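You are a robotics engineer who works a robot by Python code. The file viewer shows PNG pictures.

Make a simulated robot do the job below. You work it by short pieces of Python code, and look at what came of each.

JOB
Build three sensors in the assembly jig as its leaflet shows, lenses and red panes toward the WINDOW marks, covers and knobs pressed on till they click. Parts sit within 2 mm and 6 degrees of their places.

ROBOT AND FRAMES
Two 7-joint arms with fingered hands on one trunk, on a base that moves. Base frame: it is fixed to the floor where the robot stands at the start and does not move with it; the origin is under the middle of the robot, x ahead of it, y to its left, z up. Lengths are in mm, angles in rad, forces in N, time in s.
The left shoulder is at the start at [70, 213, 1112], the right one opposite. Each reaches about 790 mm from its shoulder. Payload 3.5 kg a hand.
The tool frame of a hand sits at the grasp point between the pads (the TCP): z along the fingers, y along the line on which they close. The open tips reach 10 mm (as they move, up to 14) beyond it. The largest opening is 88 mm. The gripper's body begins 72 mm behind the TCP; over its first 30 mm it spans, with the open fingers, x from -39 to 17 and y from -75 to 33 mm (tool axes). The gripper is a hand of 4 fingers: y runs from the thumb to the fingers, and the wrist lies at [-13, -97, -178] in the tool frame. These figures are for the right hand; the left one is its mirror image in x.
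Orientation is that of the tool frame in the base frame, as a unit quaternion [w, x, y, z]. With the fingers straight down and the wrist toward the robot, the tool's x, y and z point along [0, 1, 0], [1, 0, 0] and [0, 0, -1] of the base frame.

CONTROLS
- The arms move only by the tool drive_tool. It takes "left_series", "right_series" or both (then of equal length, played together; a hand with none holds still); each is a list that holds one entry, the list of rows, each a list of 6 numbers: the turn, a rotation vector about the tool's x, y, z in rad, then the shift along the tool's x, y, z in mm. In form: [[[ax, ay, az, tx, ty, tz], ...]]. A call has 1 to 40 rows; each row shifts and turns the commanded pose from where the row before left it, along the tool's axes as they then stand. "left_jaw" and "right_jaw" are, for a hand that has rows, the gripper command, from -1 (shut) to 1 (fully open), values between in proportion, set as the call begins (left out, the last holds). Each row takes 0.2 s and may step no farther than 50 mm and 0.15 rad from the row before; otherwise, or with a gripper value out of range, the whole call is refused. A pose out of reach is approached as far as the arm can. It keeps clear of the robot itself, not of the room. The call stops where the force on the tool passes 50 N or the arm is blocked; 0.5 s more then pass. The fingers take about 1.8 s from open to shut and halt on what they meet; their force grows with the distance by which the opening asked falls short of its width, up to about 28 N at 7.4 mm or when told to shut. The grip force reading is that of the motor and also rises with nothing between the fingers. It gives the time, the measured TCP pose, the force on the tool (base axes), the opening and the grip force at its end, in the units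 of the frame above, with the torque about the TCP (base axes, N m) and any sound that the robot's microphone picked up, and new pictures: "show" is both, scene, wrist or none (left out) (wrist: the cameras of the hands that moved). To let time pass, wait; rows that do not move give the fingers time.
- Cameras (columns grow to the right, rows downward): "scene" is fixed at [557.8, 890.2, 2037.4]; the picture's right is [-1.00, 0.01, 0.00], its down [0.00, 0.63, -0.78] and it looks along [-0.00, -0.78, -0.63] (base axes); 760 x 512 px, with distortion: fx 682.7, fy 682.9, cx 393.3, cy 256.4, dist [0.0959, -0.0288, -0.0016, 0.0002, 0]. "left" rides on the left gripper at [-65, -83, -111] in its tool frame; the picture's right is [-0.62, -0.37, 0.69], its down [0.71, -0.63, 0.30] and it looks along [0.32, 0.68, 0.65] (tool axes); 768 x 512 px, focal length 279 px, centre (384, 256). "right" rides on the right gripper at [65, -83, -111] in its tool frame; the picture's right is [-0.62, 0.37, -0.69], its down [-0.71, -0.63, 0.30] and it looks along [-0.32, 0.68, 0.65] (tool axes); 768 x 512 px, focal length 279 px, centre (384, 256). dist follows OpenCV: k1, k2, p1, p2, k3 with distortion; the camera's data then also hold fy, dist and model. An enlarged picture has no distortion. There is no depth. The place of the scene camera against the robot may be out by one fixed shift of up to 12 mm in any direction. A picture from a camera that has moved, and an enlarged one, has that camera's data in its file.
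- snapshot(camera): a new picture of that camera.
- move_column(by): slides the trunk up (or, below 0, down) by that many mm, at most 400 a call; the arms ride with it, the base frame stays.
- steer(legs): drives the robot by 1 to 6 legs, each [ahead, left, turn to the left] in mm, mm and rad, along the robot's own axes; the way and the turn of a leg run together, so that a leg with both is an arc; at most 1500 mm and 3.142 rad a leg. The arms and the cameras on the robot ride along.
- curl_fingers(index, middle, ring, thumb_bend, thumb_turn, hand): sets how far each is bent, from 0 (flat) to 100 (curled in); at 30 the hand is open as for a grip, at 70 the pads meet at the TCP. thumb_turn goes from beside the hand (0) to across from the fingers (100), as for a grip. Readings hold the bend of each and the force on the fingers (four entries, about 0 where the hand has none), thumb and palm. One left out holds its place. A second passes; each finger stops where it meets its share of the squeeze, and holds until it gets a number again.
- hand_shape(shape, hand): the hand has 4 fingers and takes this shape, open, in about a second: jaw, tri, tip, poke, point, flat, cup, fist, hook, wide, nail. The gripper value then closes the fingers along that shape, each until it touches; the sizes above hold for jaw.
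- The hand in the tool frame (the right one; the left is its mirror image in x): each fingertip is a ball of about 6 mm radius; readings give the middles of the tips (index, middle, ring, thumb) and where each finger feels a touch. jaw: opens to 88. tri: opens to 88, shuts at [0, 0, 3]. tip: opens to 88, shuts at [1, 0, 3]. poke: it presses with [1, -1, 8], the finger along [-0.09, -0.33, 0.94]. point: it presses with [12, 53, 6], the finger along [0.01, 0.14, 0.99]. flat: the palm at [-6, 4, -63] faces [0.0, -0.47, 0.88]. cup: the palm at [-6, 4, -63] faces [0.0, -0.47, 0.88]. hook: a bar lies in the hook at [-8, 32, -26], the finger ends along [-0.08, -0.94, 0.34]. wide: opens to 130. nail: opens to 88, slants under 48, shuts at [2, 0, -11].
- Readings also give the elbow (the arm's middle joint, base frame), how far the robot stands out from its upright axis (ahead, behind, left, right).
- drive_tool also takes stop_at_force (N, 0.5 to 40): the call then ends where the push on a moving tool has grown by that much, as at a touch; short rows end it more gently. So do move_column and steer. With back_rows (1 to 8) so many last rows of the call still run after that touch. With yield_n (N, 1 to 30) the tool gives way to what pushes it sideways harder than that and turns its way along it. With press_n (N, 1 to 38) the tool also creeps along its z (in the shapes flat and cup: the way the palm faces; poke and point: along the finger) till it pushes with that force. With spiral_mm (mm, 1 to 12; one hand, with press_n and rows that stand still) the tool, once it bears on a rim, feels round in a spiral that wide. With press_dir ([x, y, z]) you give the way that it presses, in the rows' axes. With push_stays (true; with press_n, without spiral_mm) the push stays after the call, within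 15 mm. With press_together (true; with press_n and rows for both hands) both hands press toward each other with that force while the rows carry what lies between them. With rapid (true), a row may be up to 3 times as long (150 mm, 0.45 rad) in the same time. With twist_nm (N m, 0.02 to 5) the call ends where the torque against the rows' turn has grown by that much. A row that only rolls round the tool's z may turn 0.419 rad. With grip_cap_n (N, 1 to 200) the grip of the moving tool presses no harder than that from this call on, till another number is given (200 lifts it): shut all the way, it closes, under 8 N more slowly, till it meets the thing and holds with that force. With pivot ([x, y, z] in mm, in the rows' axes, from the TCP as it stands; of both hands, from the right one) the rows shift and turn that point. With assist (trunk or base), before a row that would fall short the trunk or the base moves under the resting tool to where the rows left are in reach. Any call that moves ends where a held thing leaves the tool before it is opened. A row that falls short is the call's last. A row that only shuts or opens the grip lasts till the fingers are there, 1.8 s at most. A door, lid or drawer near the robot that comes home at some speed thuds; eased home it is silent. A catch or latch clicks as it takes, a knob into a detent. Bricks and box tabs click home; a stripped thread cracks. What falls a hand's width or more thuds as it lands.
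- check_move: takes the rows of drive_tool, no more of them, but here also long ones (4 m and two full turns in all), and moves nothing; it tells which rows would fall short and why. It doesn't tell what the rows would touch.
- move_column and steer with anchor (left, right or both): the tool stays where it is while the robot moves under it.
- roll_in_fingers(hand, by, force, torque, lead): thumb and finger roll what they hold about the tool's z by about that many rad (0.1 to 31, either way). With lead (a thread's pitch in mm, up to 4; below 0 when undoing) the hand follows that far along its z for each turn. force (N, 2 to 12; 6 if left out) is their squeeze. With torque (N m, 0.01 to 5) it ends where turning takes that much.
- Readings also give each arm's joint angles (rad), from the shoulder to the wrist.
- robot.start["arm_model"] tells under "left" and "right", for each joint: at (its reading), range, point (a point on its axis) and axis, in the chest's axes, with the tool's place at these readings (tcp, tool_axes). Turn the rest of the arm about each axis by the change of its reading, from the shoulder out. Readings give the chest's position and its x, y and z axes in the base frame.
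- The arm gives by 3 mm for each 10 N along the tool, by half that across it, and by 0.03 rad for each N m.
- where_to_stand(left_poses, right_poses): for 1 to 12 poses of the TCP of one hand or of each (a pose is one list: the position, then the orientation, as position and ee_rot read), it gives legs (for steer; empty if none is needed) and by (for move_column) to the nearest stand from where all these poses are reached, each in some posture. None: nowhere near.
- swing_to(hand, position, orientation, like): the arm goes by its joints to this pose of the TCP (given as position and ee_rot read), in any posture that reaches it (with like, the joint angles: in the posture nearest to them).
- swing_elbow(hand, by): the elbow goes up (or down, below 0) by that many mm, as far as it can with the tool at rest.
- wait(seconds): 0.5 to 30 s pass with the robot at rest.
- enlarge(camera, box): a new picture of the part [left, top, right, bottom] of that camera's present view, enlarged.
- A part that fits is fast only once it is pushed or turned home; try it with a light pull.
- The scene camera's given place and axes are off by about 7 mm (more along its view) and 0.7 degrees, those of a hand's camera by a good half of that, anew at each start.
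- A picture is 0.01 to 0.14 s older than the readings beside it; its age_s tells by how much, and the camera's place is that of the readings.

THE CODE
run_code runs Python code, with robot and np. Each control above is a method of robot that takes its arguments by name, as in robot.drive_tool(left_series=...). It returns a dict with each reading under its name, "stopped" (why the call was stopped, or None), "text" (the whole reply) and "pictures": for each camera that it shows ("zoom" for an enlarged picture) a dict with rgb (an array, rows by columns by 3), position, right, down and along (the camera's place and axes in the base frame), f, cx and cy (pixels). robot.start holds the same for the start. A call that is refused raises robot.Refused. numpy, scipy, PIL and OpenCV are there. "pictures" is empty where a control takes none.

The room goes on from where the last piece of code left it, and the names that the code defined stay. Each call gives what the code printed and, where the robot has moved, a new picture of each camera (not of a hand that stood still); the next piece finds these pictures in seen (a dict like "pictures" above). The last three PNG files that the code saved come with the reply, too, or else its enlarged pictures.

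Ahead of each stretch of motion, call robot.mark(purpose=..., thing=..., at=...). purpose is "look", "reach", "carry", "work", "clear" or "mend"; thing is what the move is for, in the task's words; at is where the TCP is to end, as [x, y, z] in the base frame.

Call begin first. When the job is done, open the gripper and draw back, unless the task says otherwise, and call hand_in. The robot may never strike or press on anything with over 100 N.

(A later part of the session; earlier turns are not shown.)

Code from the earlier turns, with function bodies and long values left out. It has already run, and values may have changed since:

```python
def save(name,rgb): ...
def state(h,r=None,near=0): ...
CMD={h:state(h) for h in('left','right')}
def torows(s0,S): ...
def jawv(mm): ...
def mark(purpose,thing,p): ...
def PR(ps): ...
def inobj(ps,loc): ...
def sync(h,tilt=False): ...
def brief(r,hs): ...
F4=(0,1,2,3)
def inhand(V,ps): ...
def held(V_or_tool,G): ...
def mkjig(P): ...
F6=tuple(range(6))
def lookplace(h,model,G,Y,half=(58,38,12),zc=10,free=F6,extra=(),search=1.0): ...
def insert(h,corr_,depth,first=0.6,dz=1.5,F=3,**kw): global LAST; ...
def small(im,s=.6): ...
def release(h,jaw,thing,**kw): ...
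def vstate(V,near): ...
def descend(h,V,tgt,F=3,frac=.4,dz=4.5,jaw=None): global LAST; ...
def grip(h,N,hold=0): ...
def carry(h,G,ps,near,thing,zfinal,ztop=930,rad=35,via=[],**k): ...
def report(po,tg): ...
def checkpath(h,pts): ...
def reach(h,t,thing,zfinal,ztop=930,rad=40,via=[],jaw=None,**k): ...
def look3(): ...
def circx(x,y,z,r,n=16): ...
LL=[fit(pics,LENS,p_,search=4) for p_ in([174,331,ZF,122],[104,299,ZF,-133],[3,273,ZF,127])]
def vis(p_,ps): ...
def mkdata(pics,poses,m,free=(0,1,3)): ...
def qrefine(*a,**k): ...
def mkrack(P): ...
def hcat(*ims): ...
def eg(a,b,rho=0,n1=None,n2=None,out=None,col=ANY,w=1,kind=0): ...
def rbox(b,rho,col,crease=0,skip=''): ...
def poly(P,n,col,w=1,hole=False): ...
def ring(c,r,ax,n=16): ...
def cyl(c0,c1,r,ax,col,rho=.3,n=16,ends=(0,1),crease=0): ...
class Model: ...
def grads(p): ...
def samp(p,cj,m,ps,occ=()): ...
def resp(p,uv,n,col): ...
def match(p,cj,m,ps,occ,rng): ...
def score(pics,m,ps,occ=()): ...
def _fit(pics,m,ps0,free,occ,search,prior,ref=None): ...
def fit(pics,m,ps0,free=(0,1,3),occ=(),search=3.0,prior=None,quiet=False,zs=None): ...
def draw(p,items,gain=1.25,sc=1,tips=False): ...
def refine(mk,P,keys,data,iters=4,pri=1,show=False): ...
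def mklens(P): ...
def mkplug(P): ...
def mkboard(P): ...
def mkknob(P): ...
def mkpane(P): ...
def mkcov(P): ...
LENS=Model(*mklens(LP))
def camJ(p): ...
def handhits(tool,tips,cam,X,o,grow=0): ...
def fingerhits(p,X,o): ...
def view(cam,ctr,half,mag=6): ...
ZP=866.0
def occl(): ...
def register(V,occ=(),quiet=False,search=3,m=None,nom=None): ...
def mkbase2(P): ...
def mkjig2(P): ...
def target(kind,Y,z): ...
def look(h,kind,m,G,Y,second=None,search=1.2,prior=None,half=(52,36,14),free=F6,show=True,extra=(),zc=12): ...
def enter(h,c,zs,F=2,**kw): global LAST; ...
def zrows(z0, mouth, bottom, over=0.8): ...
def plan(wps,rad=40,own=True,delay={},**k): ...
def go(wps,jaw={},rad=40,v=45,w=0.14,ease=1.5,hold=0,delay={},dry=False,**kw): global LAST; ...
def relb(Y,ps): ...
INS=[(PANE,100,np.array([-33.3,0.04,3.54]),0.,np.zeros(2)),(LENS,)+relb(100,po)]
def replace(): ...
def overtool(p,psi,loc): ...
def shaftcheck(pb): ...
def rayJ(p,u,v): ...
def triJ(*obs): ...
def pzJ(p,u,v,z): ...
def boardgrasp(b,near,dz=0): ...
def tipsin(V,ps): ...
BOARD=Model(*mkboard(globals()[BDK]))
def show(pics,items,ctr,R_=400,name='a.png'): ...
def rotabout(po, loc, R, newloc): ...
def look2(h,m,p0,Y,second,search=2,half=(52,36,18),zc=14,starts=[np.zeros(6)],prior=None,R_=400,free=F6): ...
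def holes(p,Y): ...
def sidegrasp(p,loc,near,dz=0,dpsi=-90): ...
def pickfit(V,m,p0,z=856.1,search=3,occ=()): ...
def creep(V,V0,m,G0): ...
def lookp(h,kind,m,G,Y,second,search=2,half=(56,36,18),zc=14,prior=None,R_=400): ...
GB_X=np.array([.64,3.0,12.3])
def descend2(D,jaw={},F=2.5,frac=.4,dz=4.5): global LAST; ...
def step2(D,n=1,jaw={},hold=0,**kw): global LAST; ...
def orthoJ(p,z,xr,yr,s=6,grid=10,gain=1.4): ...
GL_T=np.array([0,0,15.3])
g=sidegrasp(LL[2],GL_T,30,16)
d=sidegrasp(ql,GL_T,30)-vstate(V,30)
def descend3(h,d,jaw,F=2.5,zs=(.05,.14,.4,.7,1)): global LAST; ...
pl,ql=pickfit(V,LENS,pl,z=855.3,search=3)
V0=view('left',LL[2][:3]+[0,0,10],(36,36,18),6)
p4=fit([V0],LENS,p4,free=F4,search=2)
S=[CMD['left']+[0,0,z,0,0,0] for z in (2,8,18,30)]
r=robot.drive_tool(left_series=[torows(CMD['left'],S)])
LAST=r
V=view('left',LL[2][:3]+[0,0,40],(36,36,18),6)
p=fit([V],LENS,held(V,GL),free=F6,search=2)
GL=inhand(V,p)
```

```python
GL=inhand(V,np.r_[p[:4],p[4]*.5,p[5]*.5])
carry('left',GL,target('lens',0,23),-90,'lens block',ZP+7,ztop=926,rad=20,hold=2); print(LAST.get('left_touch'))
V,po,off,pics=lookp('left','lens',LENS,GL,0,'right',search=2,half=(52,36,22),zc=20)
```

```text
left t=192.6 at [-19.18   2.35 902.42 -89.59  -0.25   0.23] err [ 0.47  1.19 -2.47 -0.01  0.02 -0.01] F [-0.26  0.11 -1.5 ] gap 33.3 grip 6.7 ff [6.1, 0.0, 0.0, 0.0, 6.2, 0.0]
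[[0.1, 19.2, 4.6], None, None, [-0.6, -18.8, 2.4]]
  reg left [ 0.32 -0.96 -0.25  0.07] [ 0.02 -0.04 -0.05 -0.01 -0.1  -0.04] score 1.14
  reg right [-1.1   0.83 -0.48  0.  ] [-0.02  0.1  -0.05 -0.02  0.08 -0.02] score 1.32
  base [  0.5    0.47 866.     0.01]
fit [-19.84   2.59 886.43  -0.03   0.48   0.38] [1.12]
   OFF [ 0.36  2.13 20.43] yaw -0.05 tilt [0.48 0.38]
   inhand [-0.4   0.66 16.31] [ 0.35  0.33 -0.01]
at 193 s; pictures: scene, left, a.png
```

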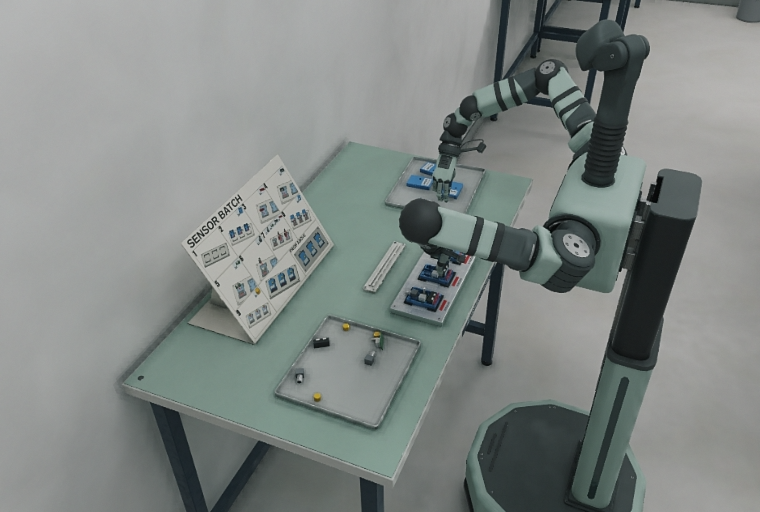

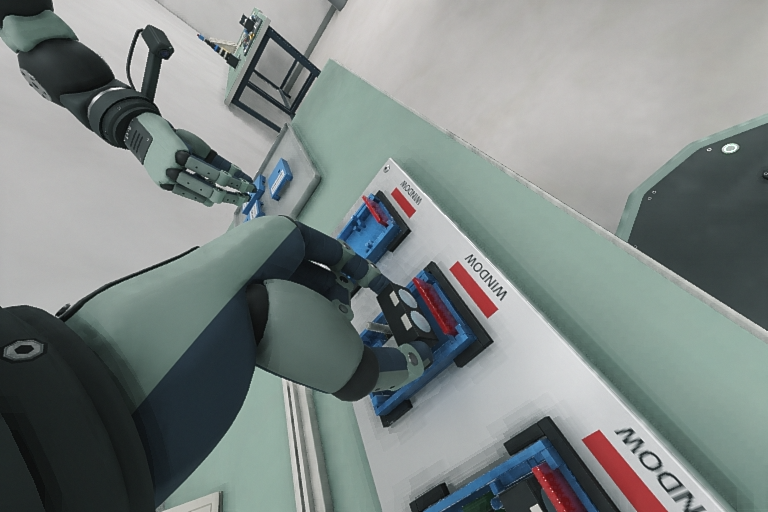

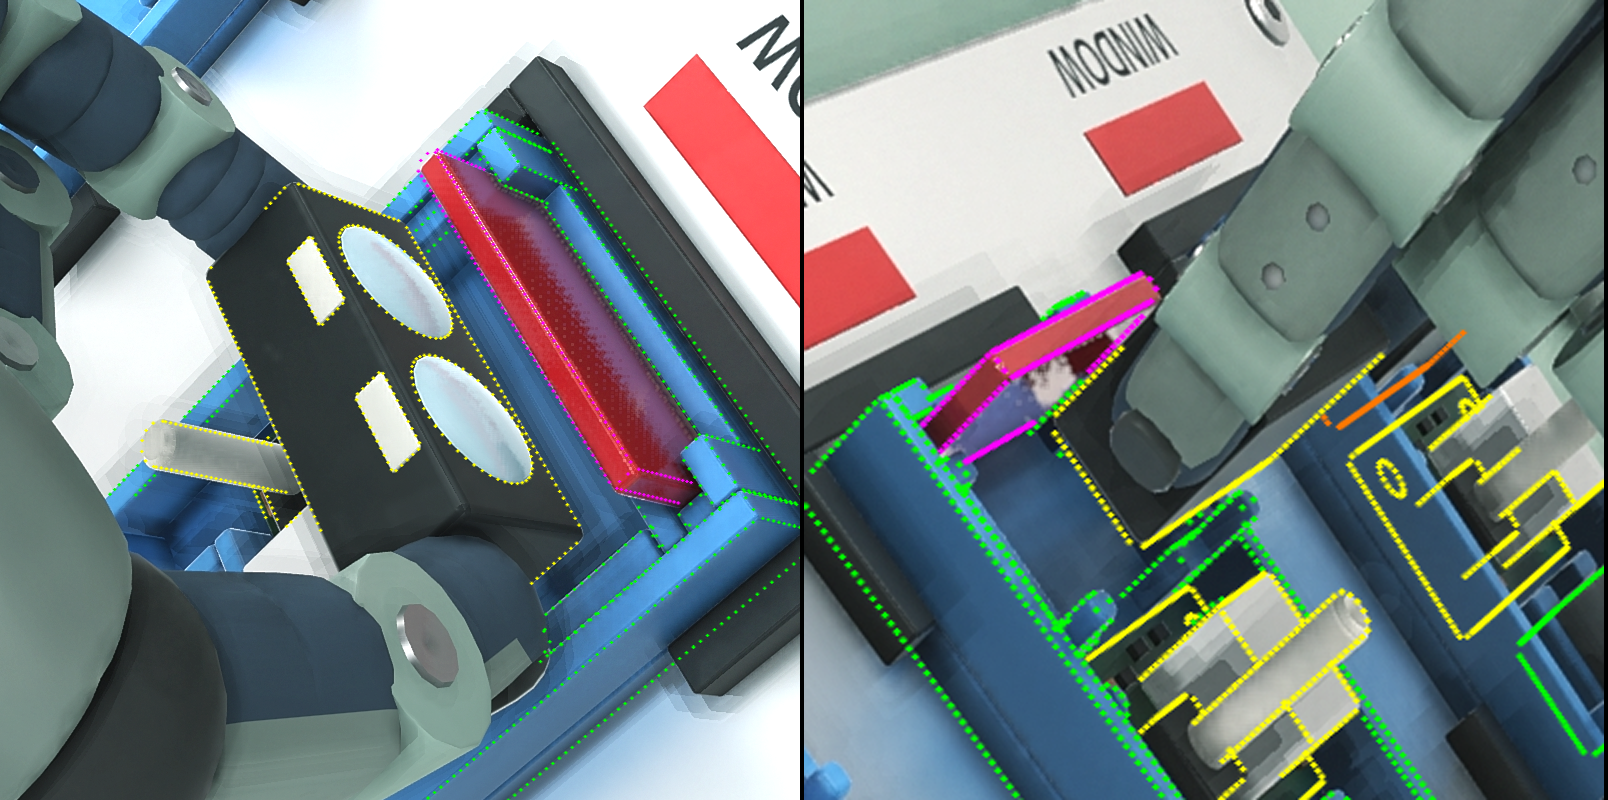

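```python
GL=inhand(V,po)
enter('left',[-.8,-1.7,0,0],[.8,2.2,3.6,5.0,6.6,8.2],F=2)
V,po,off,pics=lookp('left','lens',LENS,GL,0,'right',search=1.5,half=(52,36,22),zc=16)
```

```text
left t=194.2 at [-20.1    1.57 895.83 -89.58  -0.26   0.31] err [ 0.35  2.11 -0.86  0.01  0.01  0.06] F [ 0.   0.  -0.1] gap 33.3 grip 6.9 ff [6.2, 0.0, 0.0, 0.1, 6.2, 0.0]
  reg left [-0.09 -0.53 -0.4   0.02] [ 0.04 -0.04 -0.08 -0.02 -0.11 -0.04] score 1.11
  reg right [-0.89  0.89 -0.19 -0.09] [-0.01  0.07 -0.03 -0.01  0.05 -0.03] score 1.37
  base [  0.5    0.47 866.    -0.01]
fit [-19.98   0.86 879.4   -0.19   0.07   0.26] [1.08]
   OFF [ 0.22  0.38 13.4 ] yaw -0.18 tilt [0.07 0.26]
   inhand [-0.04  1.18 16.94] [-0.4  -0.05 -0.23]
at 194 s; pictures: scene, left, a.png
```

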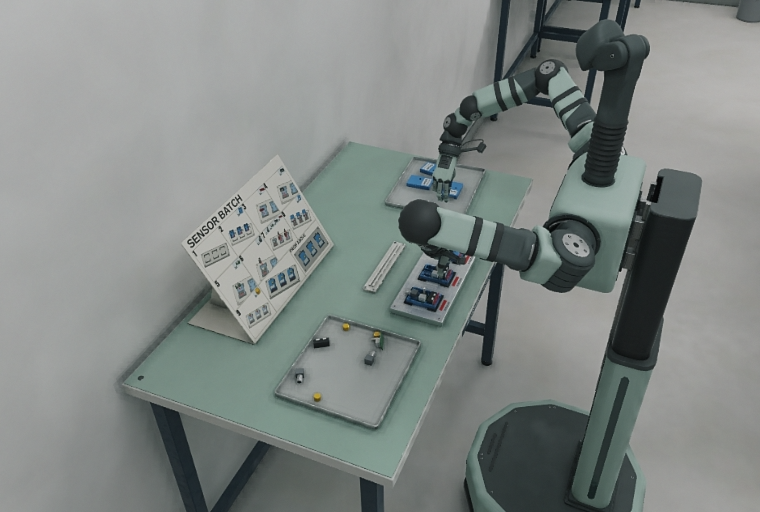

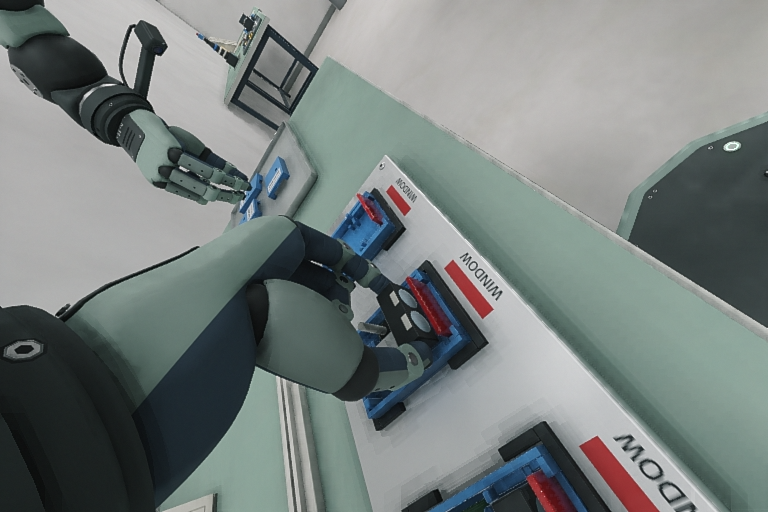

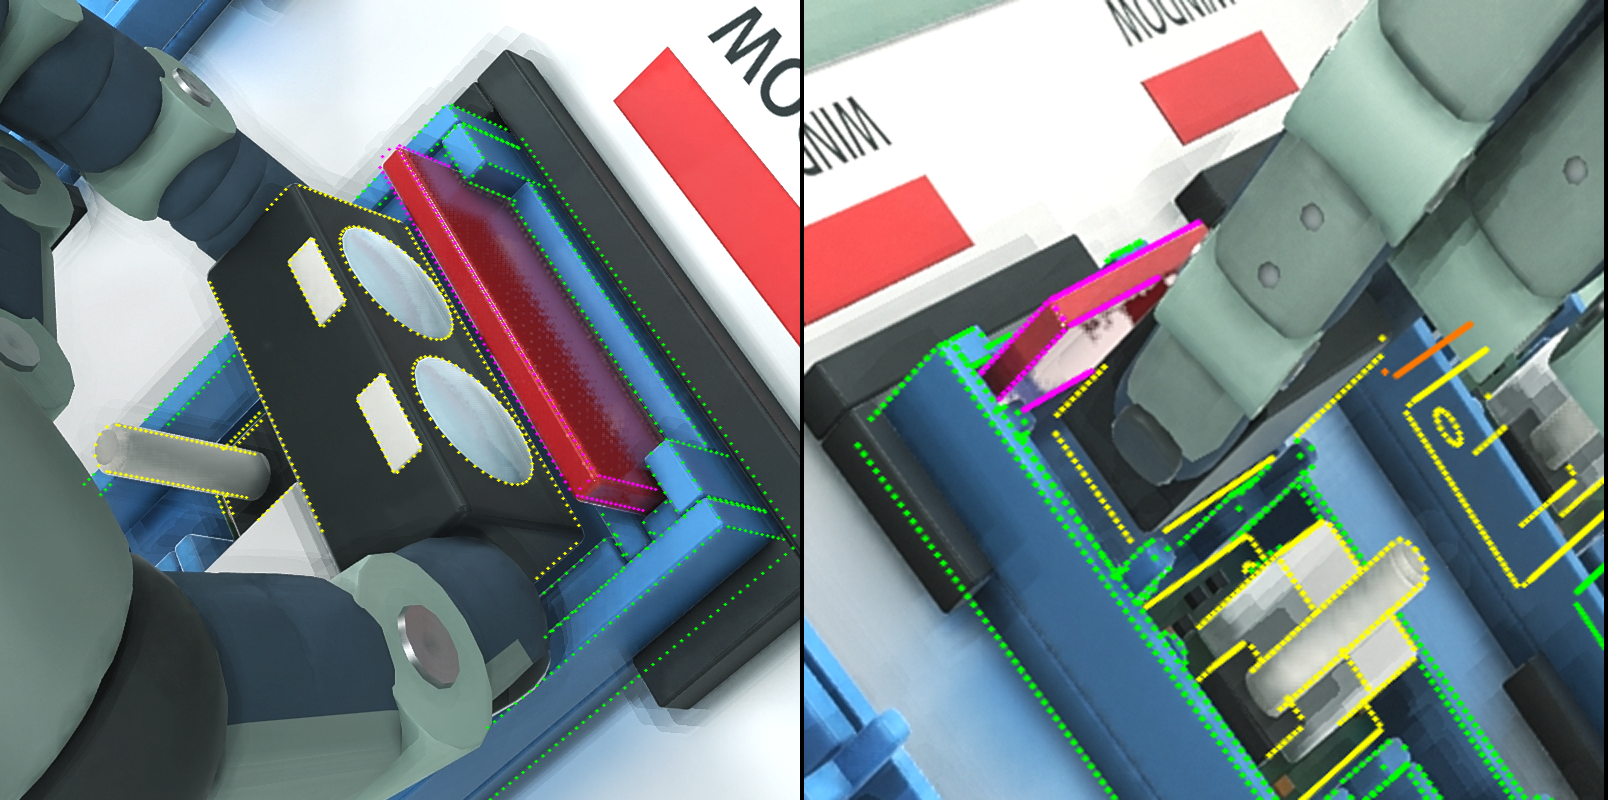

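```python
GL=(np.array([-.5,.6,16.1]),GL[1]); ph=held(V,GL); off=report(ph,target('lens',0,0))
enter('left',[-off[0]*.8,-off[1]*.95,0,0],[.8,1.8,2.6,3.3,4.0,4.7,5.9,7.1],F=2); print(LAST.get('left_touch'))
V,po,off,pics=lookp('left','lens',LENS,GL,0,None,search=1,half=(52,36,22),zc=14); report(held(V,GL),target('lens',0,0))
```

```text
OFF [-0.25  0.96 14.23] yaw 0.05 tilt [0.47 0.3 ]
left t=196.3 at [-19.86   0.35 889.92 -89.54  -0.27   0.2 ] err [ 0.39  1.8   0.32  0.04 -0.   -0.05] F [-0.52  0.22  0.1 ] gap 33.2 grip 7.2 ff [6.5, 0.0, 0.1, 0.0, 6.3, 0.1]
[[-0.6, 18.6, 4.0], None, None, [-0.4, -19.0, 1.6]]
  reg left [-0.42 -0.68  1.14  0.09] [ 0.02 -0.05 -0.1  -0.03 -0.11  0.03] score 1.11
  base [  0.51   0.34 866.    -0.07]
fit [-20.49   1.11 873.25   0.53   1.16   1.12] [1.42]
   OFF [-0.3   0.75  7.25] yaw 0.6 tilt [1.16 1.12]
   inhand [-1.07 -0.12 15.62] [0.68 0.78 0.5 ]
   OFF [0.28 0.04 6.77] yaw 0.09 tilt [0.46 0.35]
at 196 s; pictures: scene, left, a.png
```

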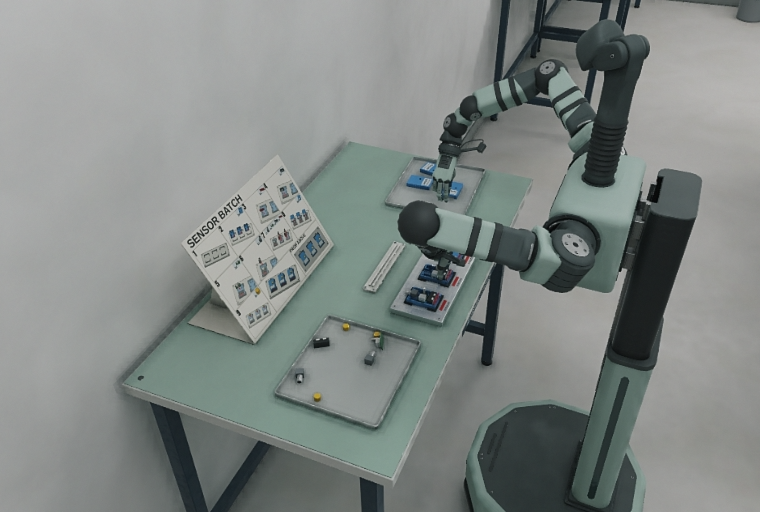

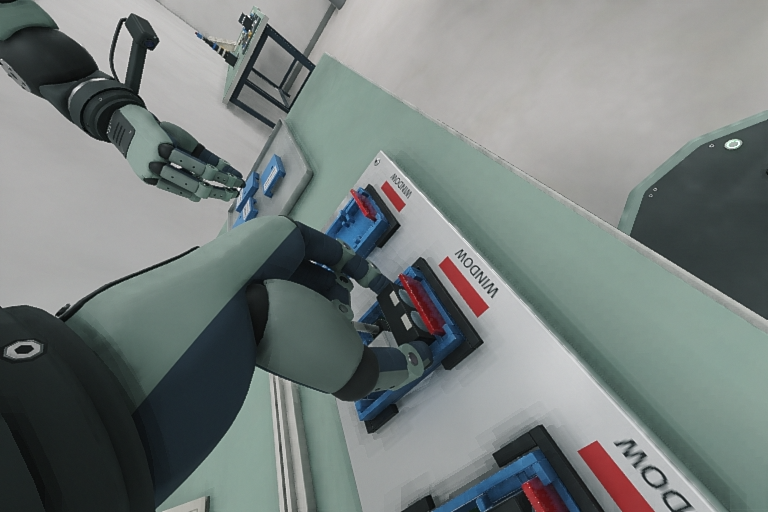

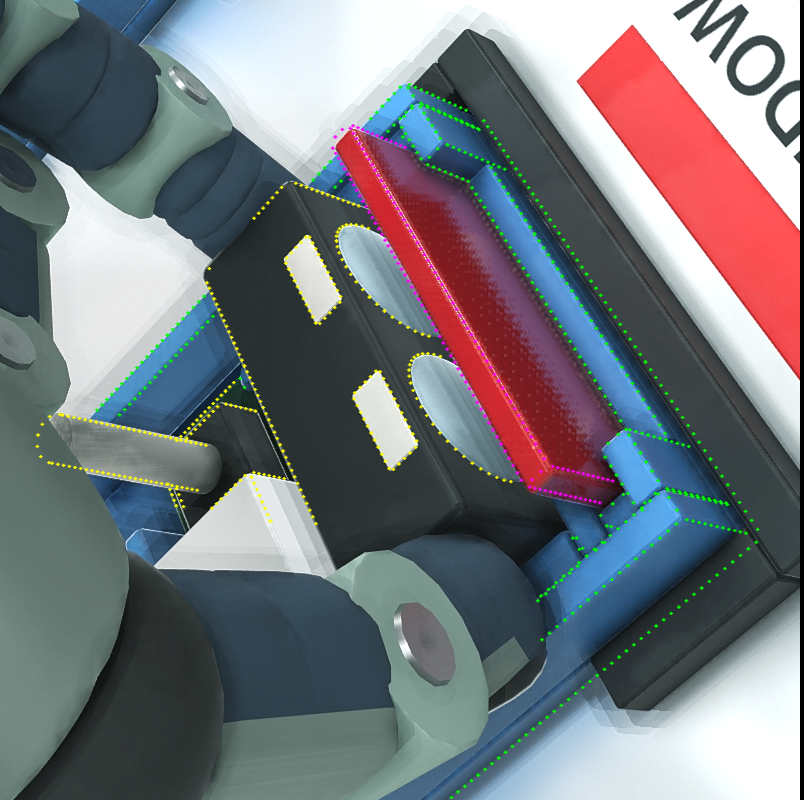

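```python
release('left',44,'lens block',hold=1); print(LAST.get('left_touch'))
V,po,pics=look2('left',LENS,target('lens',0,4.2),0,'right',search=1.0,half=(52,36,20),starts=[np.zeros(6),[0,0,2.5,0,0,0]]); report(po,target('lens',0,0))
```

```text
left t=198.0 at [-19.87   0.35 889.91 -89.54  -0.27   0.19] err [ 0.38  1.8   0.32  0.04  0.   -0.05] F [-0.91  0.38 -0.4 ] gap 44.1 grip 0.1 ff [0.1, 0.0, 0.1, 0.0, 0.0, 0.0]
None
  reg left [-0.38 -0.65  1.14  0.09] [ 0.03 -0.07 -0.14 -0.04 -0.12  0.04] score 1.09
  reg right [-0.86  0.89 -0.2  -0.09] [-0.02  0.07 -0.03 -0.01  0.05 -0.03] score 1.31
  base [  0.52   0.43 866.    -0.04]
fit [-20.13   0.62 869.96   0.25   0.49   0.79] [1.29 1.26]
   OFF [0.05 0.17 3.96] yaw 0.29 tilt [0.49 0.79]
at 198 s; pictures: scene, left, a.png
```

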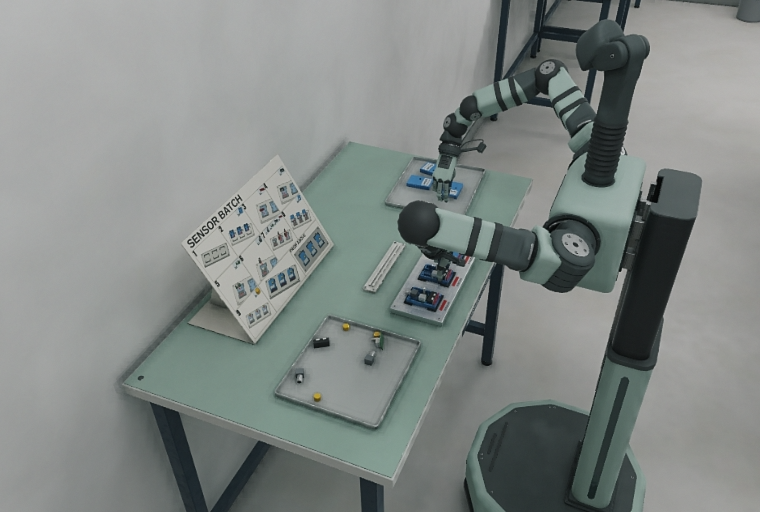

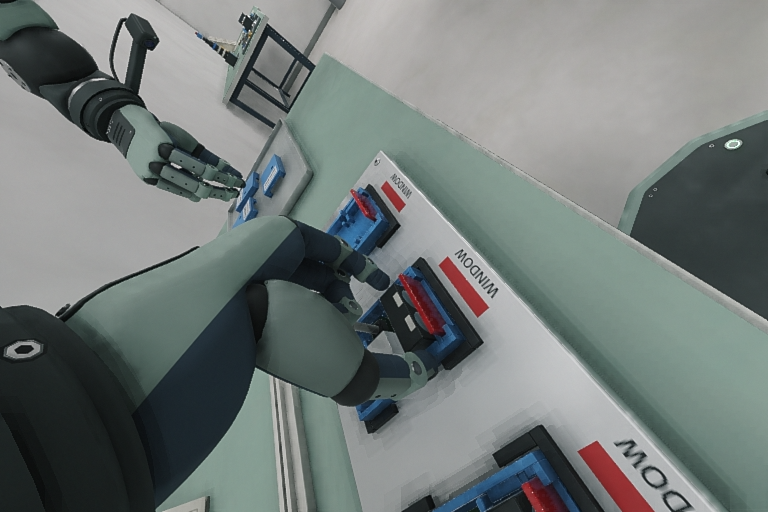

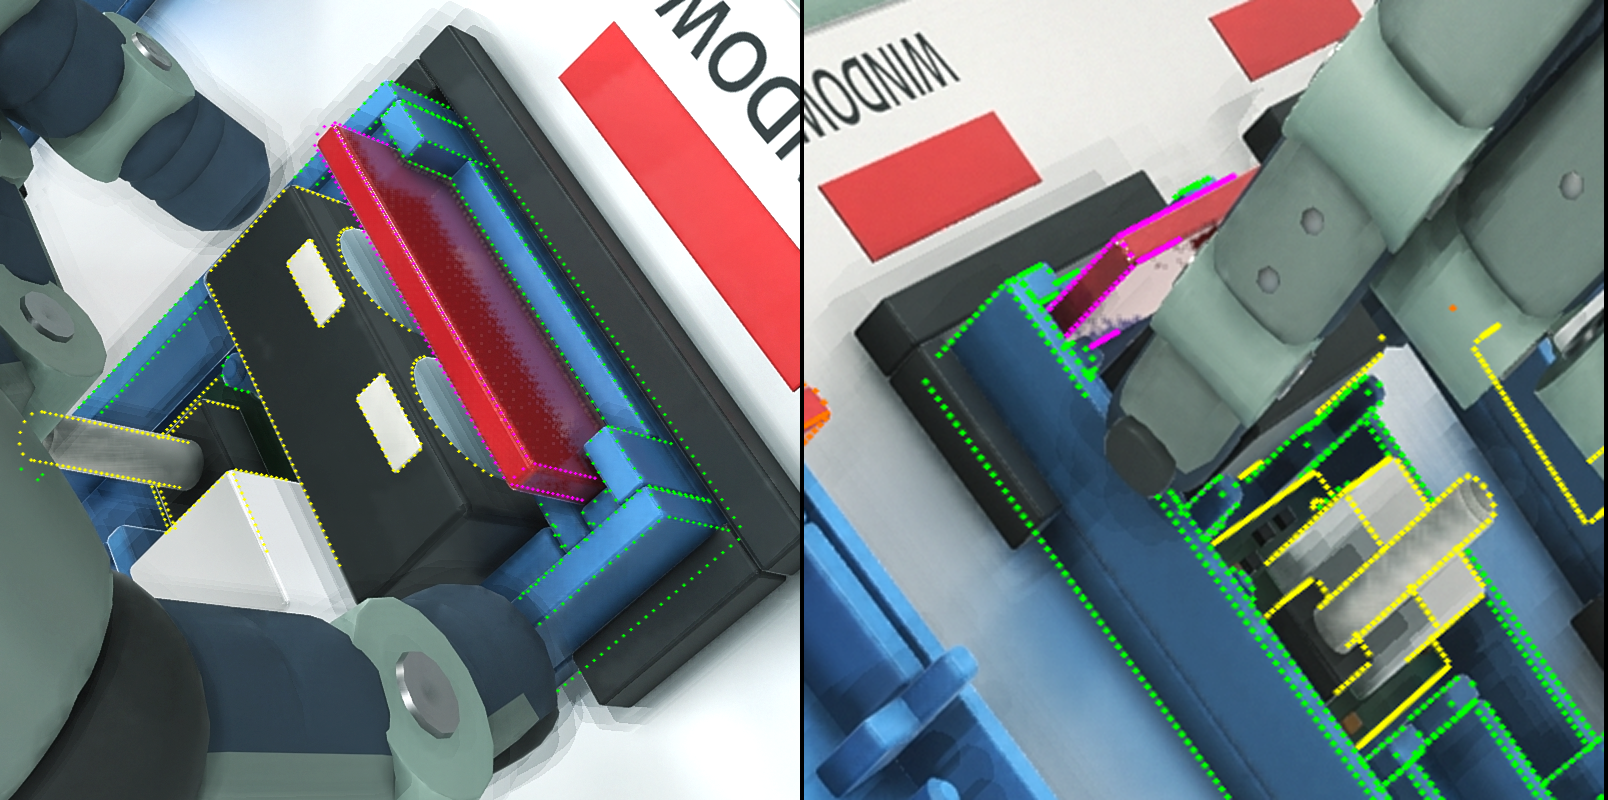

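```python
INS.append((LENS,)+relb(0,po)); replace()
g=np.array([27.8,269.5,894,20.3,0,0]); sync('left',tilt=True); c=CMD['left'].copy()
mark('mend','circuit board',g+[0,0,-9,0,0,0])
go({'left':[np.r_[c[:2],922,c[3:]],np.r_[g[:2],922,g[3:]],g]},rad=25,hold=2)
V=view('left',[45,272,872],(40,36,24),6); pT=fit([V],BOARD,[42,271.7,867.2,20.2,0,105],free=(0,1,3),search=3); pT4=fit([V],BOARD,pT,free=F4,search=0)
def tipinfo(V,pT):
    t,R=V['tool']; piv=inobj(pT,[12,0,0]); Rz=PR(np.r_[0,0,0,pT[3],0,0]); return np.array([Rz.T@(t+R@k-piv) for k in V['tips']])
print(tipinfo(V,pT),tipinfo(V,pT4),V['tips'])
save('a.png',draw(V,[(BOARD,pT)],tips=True,gain=1.5))
```

```text
left t=201.9 at [ 28.51 269.27 892.25  20.11  -0.06  -0.3 ] err [ 0.71 -0.23 -1.75 -0.19 -0.06 -0.3 ] F [-0.24  0.33 -0.7 ] gap 44.1 grip 0.1 ff [0.1, 0.0, 0.1, 0.0, 0.0, 0.0]
fit [ 42.63 270.94 867.2   20.46   0.   105.  ] score [0.85]
fit [ 42.94 271.4  866.54  20.51   0.   105.  ] score [0.84]
[[ 17.6    2.87  32.37]
 [-13.8   11.39  76.4 ]
 [-16.52  24.24  83.33]
 [-38.7    3.32  34.91]] [[ 17.15   2.54  33.03]
 [-14.24  11.09  77.05]
 [-16.96  23.94  83.99]
 [-39.15   3.04  35.57]] [[ -0.3  28.3   4.3]
 [  7.8  -3.1 -39.8]
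 [ 20.6  -5.9 -46.8]
 [ -0.2 -28.    1.7]]
at 202 s; pictures: scene, left, a.png
```

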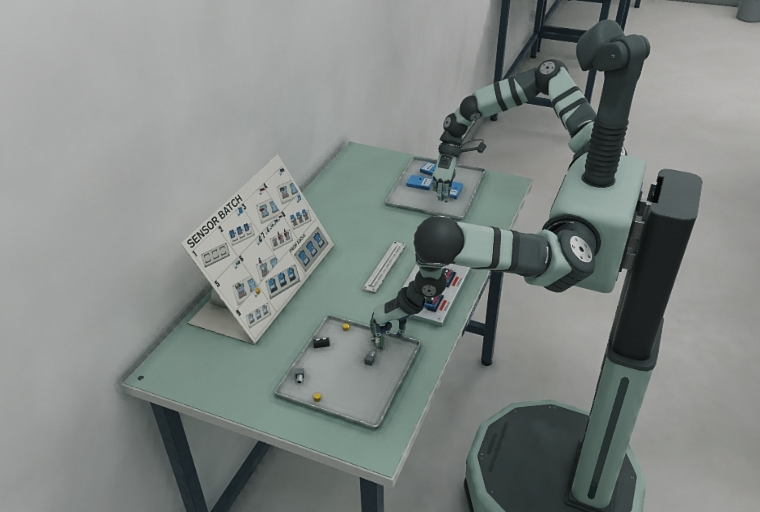

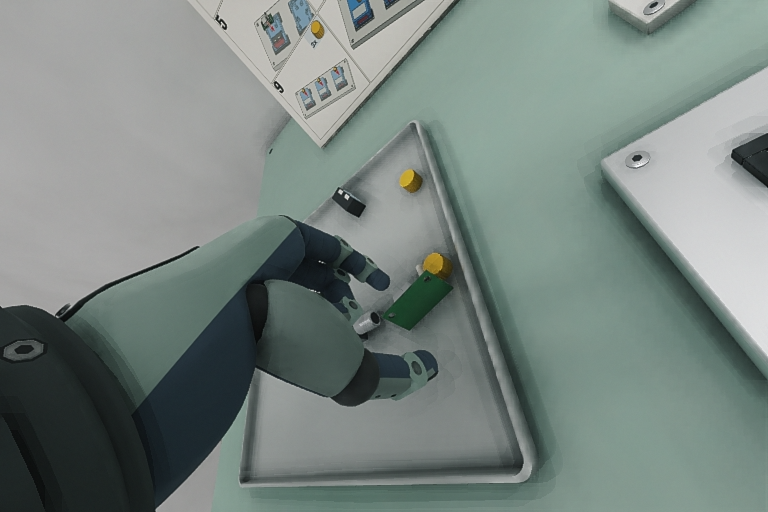

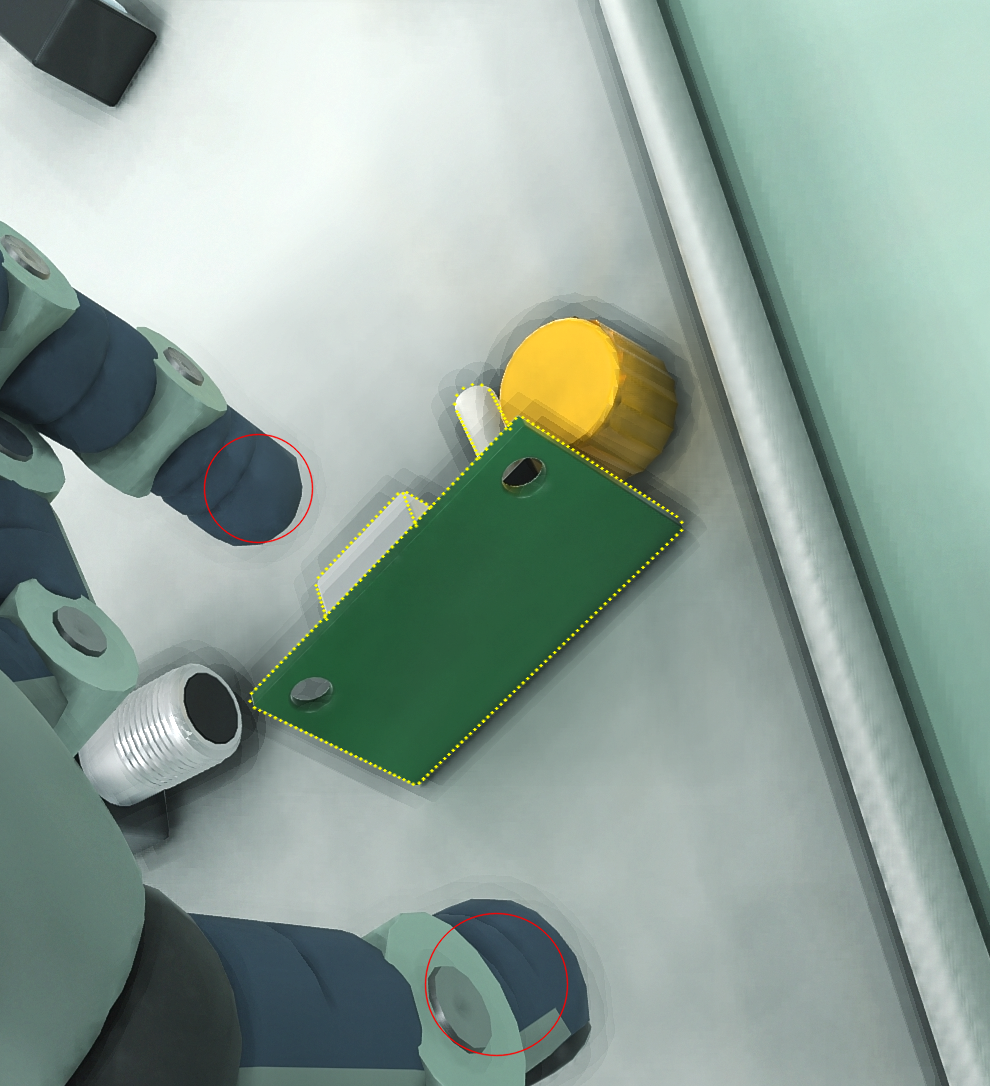

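```python
u=np.array([np.cos(np.radians(20.4)),np.sin(np.radians(20.4)),0]); c0=CMD['left'].copy()
def sweep(pts,F=3):
    global LAST
    S=[c0+np.r_[u*x+[0,0,z],0,0,0] for x,z in pts]; r=robot.drive_tool(left_series=[torows(CMD['left'],S)],stop_at_force=F); LAST=r; CMD['left']=S[-1]; brief(r,['left']); print(r.get('left_touch'))
mark('mend','circuit board',c0+np.r_[-38*u+[0,0,-8.5],0,0,0])
sweep([(0,-4),(-1,-8),(-4.5,-8.6),(-8.5,-8.4),(-12.5,-8.2),(-16.5,-8.2)])
V=view('left',[38,270,872],(40,36,24),6); C=[]
piv=inobj(pT,[12,0,0])
for pit in (105,95,85,75,65,0):
    p0=rotabout(None,[12,0,0],PR(np.r_[0,0,0,pT[3],0,pit]),piv); p0[3:]=pT[3],0,pit
    p=fit([V],BOARD,p0,free=(0,1,3,5),search=3,quiet=True); C.append((score([V],BOARD,p),p)); print(pit,round(C[-1][0],2),p)
p=max(C,key=lambda c:c[0])[1]; print(inobj(p,[12,0,0]),piv,tipinfo(V,p)[0])
save('a.png',draw(V,[(BOARD,p)],tips=True,gain=1.5))
```

```text
left t=203.5 at [ 12.14 264.22 884.31  20.14   0.11  -0.29] err [-0.2   0.47 -1.49 -0.16  0.11 -0.29] F [-0.89 -0.47  0.2 ] gap 44.3 grip 0.1 ff [0.0, 0.1, 0.0, 0.0, 0.0, 0.0]
None
105 0.28 [ 38.86 271.65 867.2   20.57   0.    98.38]
95 0.66 [ 35.06 268.98 867.56  20.49   0.    78.08]
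85 0.66 [ 35.06 268.98 867.56  20.48   0.    78.08]
75 0.68 [ 35.31 269.22 867.2   20.49   0.    78.14]
65 0.35 [ 33.54 266.96 866.48  20.56   0.    66.29]
0 0.13 [ 26.74 261.62 855.61  28.02   0.     2.28]
[ 37.62 270.08 855.46] [ 39.72 269.86 855.61] [ 2.37  2.93 24.5 ]
at 204 s; pictures: scene, left, a.png
```

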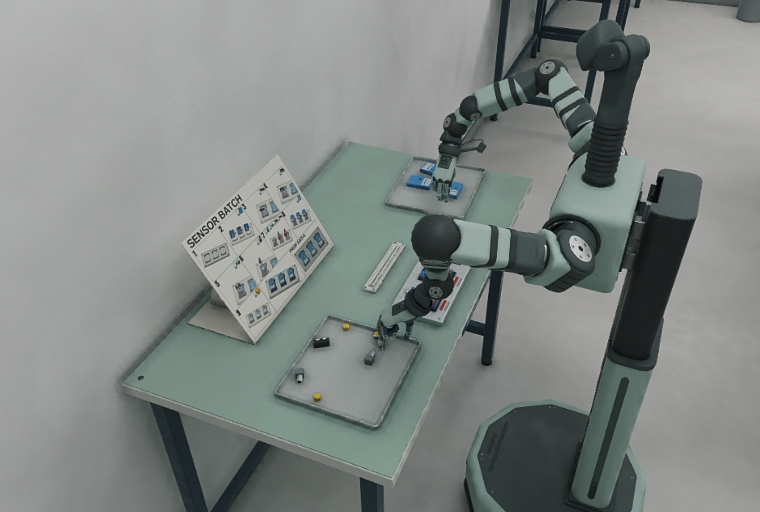

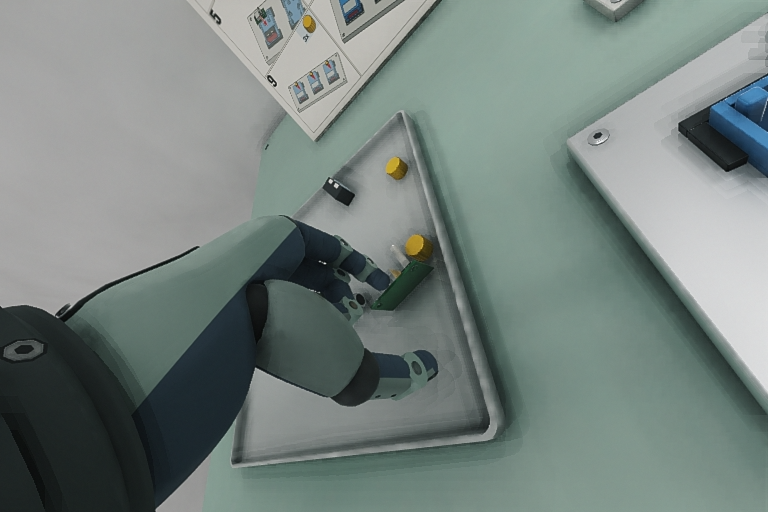

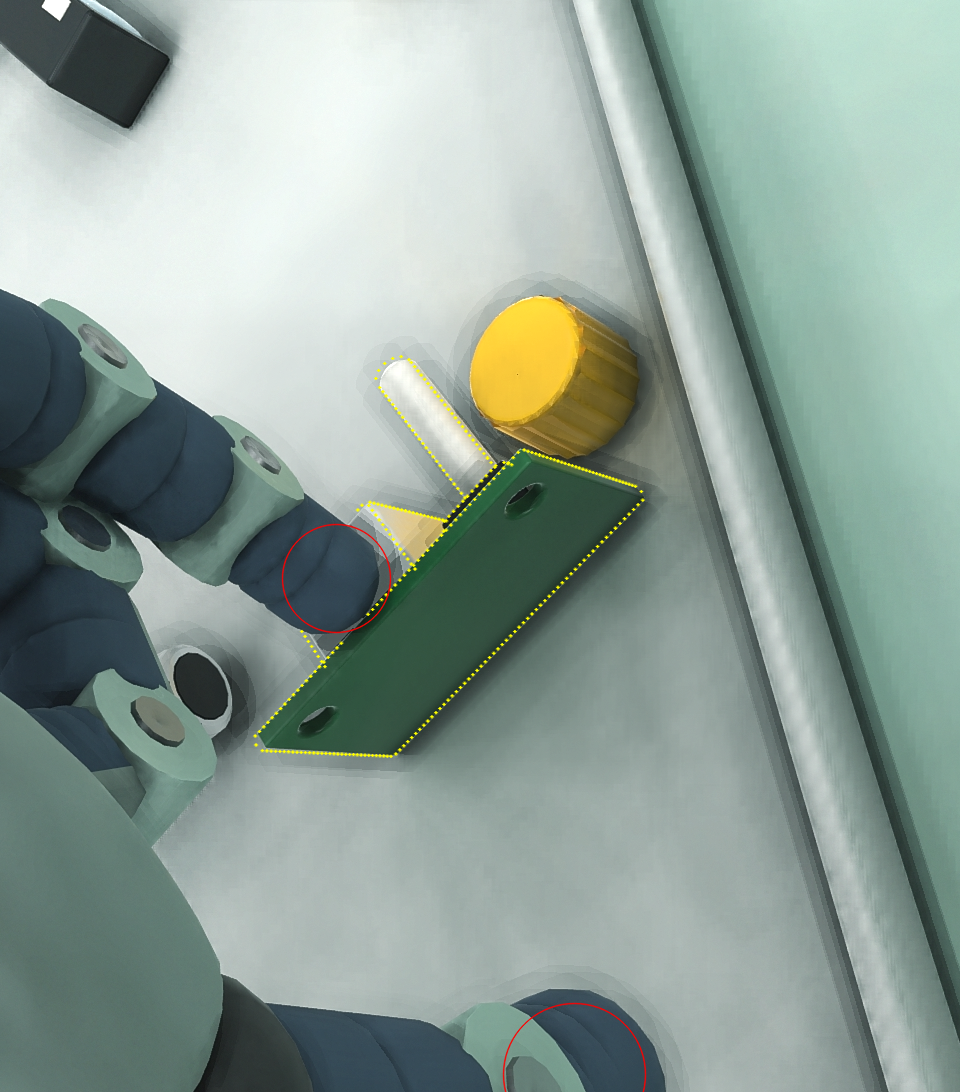

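```python
sweep([(-20.5,-8.2),(-24.5,-8.2),(-28.5,-8.2),(-32.5,-7.6),(-36,-6),(-38.5,-3.5)])
V=view('left',[30,268,868],(40,36,24),6); p0=rotabout(None,[12,0,0],PR(np.r_[0,0,0,pT[3],0,0]),inobj(p,[12,0,0])); p0[2]=855.3
pb=fit([V],BOARD,p0,free=(0,1,3),search=5); p6=fit([V],BOARD,pb,free=F6,search=0); print(tipsin(V,pb))
VS=view('scene',[30,268,862],(50,50,25),6); ps_=fit([VS],BOARD,pb,free=(0,1,3),search=3)
save('a.png',hcat(draw(V,[(BOARD,pb)],tips=True,gain=1.5),draw(VS,[],sc=2)))
```

```text
left t=205.2 at [ -7.23 257.19 888.69  20.12   0.01  -0.35] err [ 1.05  1.11 -1.81 -0.18  0.01 -0.35] F [-0.72 -0.08  0.  ] gap 44.3 grip 0.0 ff [0.0, 0.0, 0.1, 0.0, 0.1, 0.0]
None
fit [ 32.72 268.05 855.3   20.8    0.     0.  ] score [0.62]
fit [ 33.55 269.14 853.89  21.15   0.28  -0.19] score [0.67]
[[-12.91   3.37  29.08]
 [-44.2   12.11  73.14]
 [-46.85  24.98  80.06]
 [-69.21   4.16  31.7 ]]
fit [ 33.33 268.78 855.3   20.65   0.     0.  ] score [1.02]
at 205 s; pictures: scene, left, a.png
```

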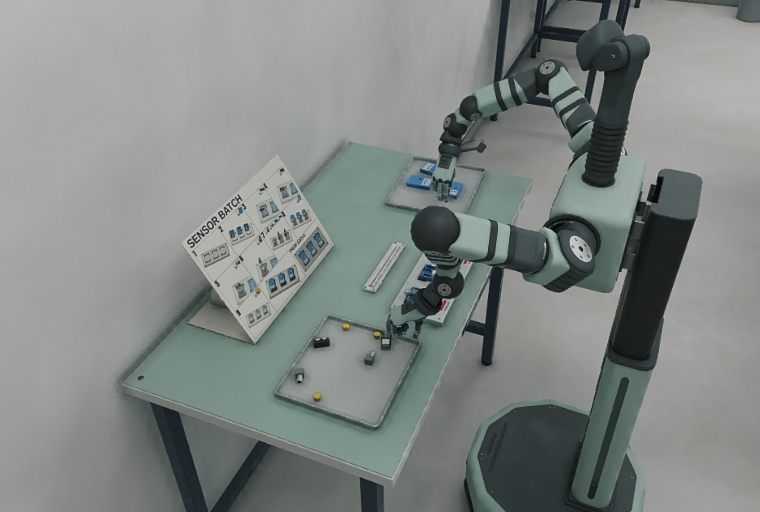

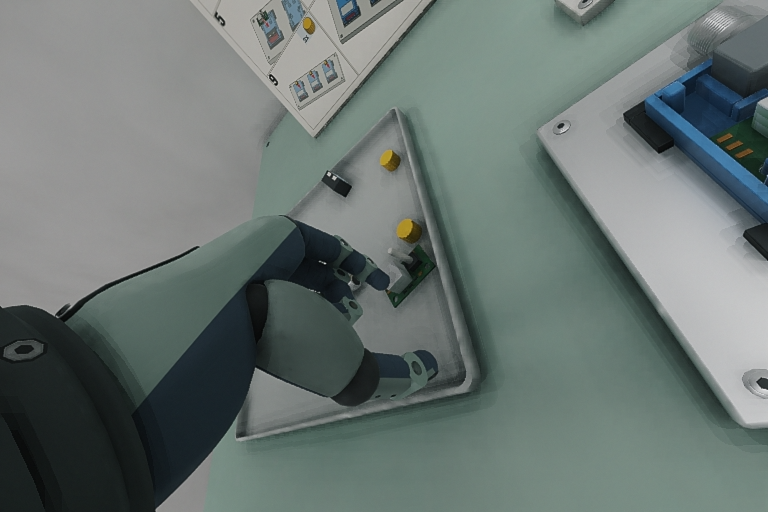

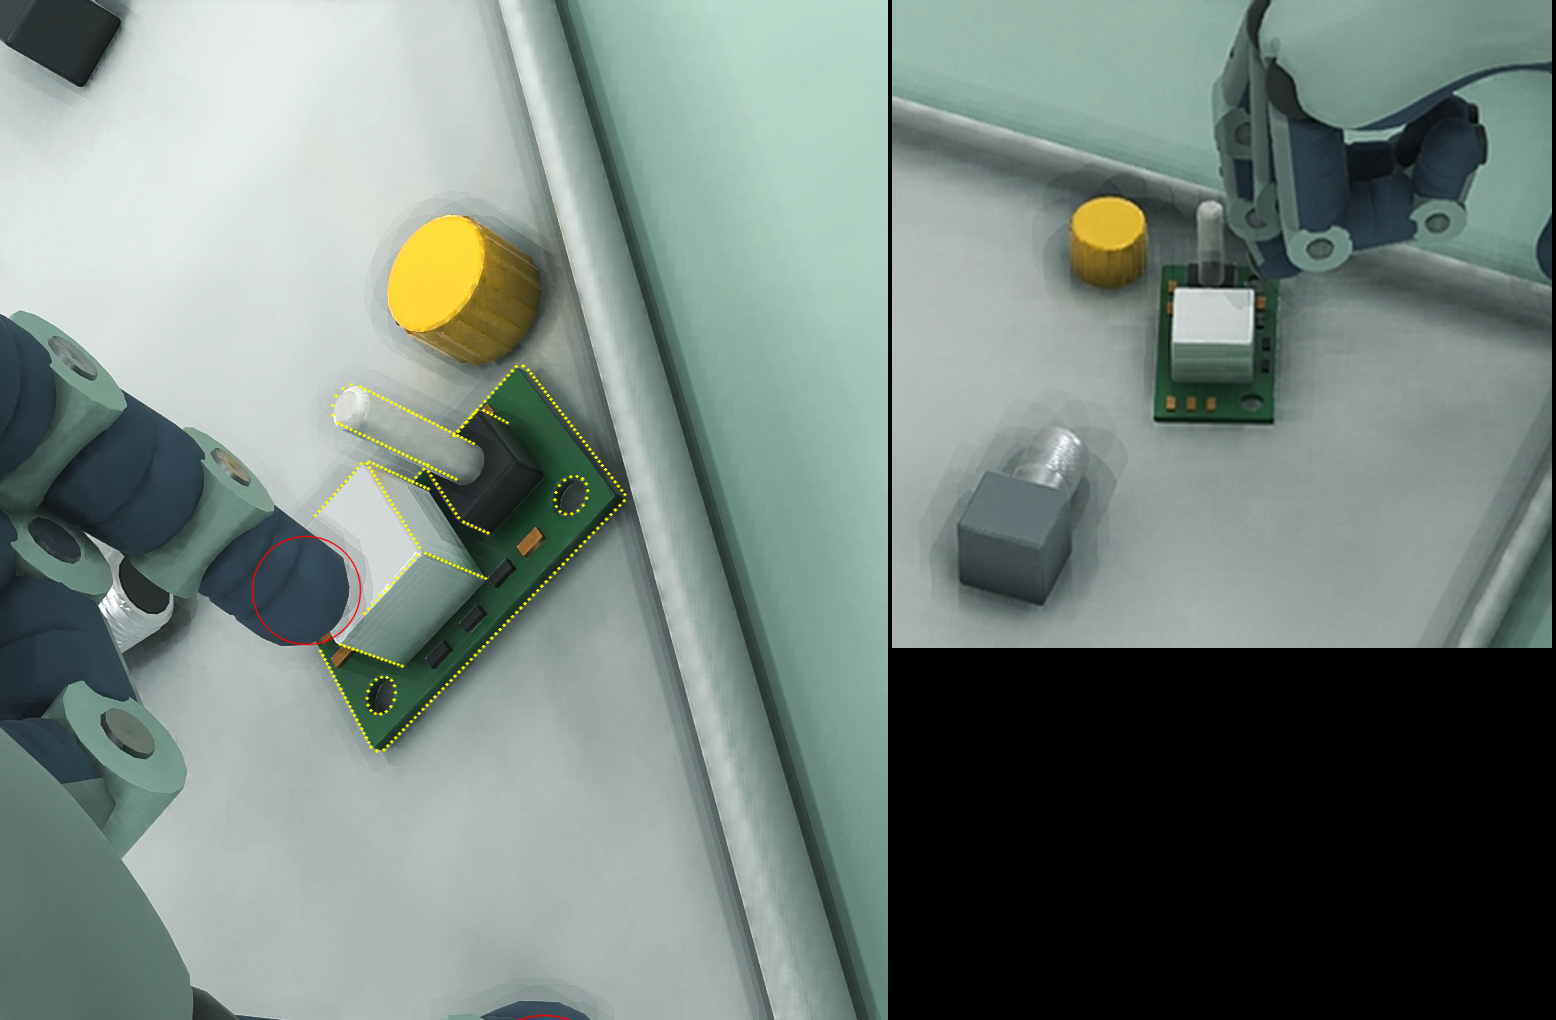

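```python
pb,qb=pickfit(V,BOARD,p6,z=854.7,search=2)
d=sidegrasp(qb,GB_X,20,0,dpsi=0)-vstate(V,20); d[4:]=0; print(d); c=CMD['left'].copy()
mark('reach','circuit board',state('left',None,20)+d)
S=[c+d*np.array([k,k,t,k,k,k]) for k,t in ((.2,0),(.55,0),(.85,.08),(1,.25),(1,.5),(1,.75),(1,.92),(1,1))]
r=robot.drive_tool(left_series=[torows(c,S)],left_jaw=jawv(29)); LAST=r; CMD['left']=S[-1]; brief(r,['left']); print(r.get('left_touch'))
V=view('left',pb[:3]+[0,0,12],(28,28,18),6); pb,qb=pickfit(V,BOARD,pb,z=855.0,search=3); print(tipsin(V,qb)); print(inhand(V,pb)[0])
save('a.png',draw(V,[(BOARD,pb)],tips=True,gain=1.5))
```

```text
fit [ 33.07 268.5  854.7   21.09   0.28  -0.19] score [0.64]
[ 38.73  14.31 -21.67   0.98   0.     0.  ]
left t=207.1 at [ 32.4  270.64 867.68  21.07   0.28  -0.02] err [ 1.95  0.25 -1.15 -0.21  0.28 -0.02] F [0.01 0.76 0.2 ] gap 30.4 grip 0.1 ff [0.0, 0.1, 0.0, 0.0, 0.0, 0.0]
None
fit [ 33.45 268.19 855.    20.83   0.28  -0.19] score [0.73]
[[ 20.8    3.19   8.69]
 [ -1.18   9.71  51.24]
 [ -4.88  23.84  58.5 ]
 [-19.87   2.13  11.43]]
[-2.66  0.16 12.68]
at 207 s; pictures: scene, left, a.png
```

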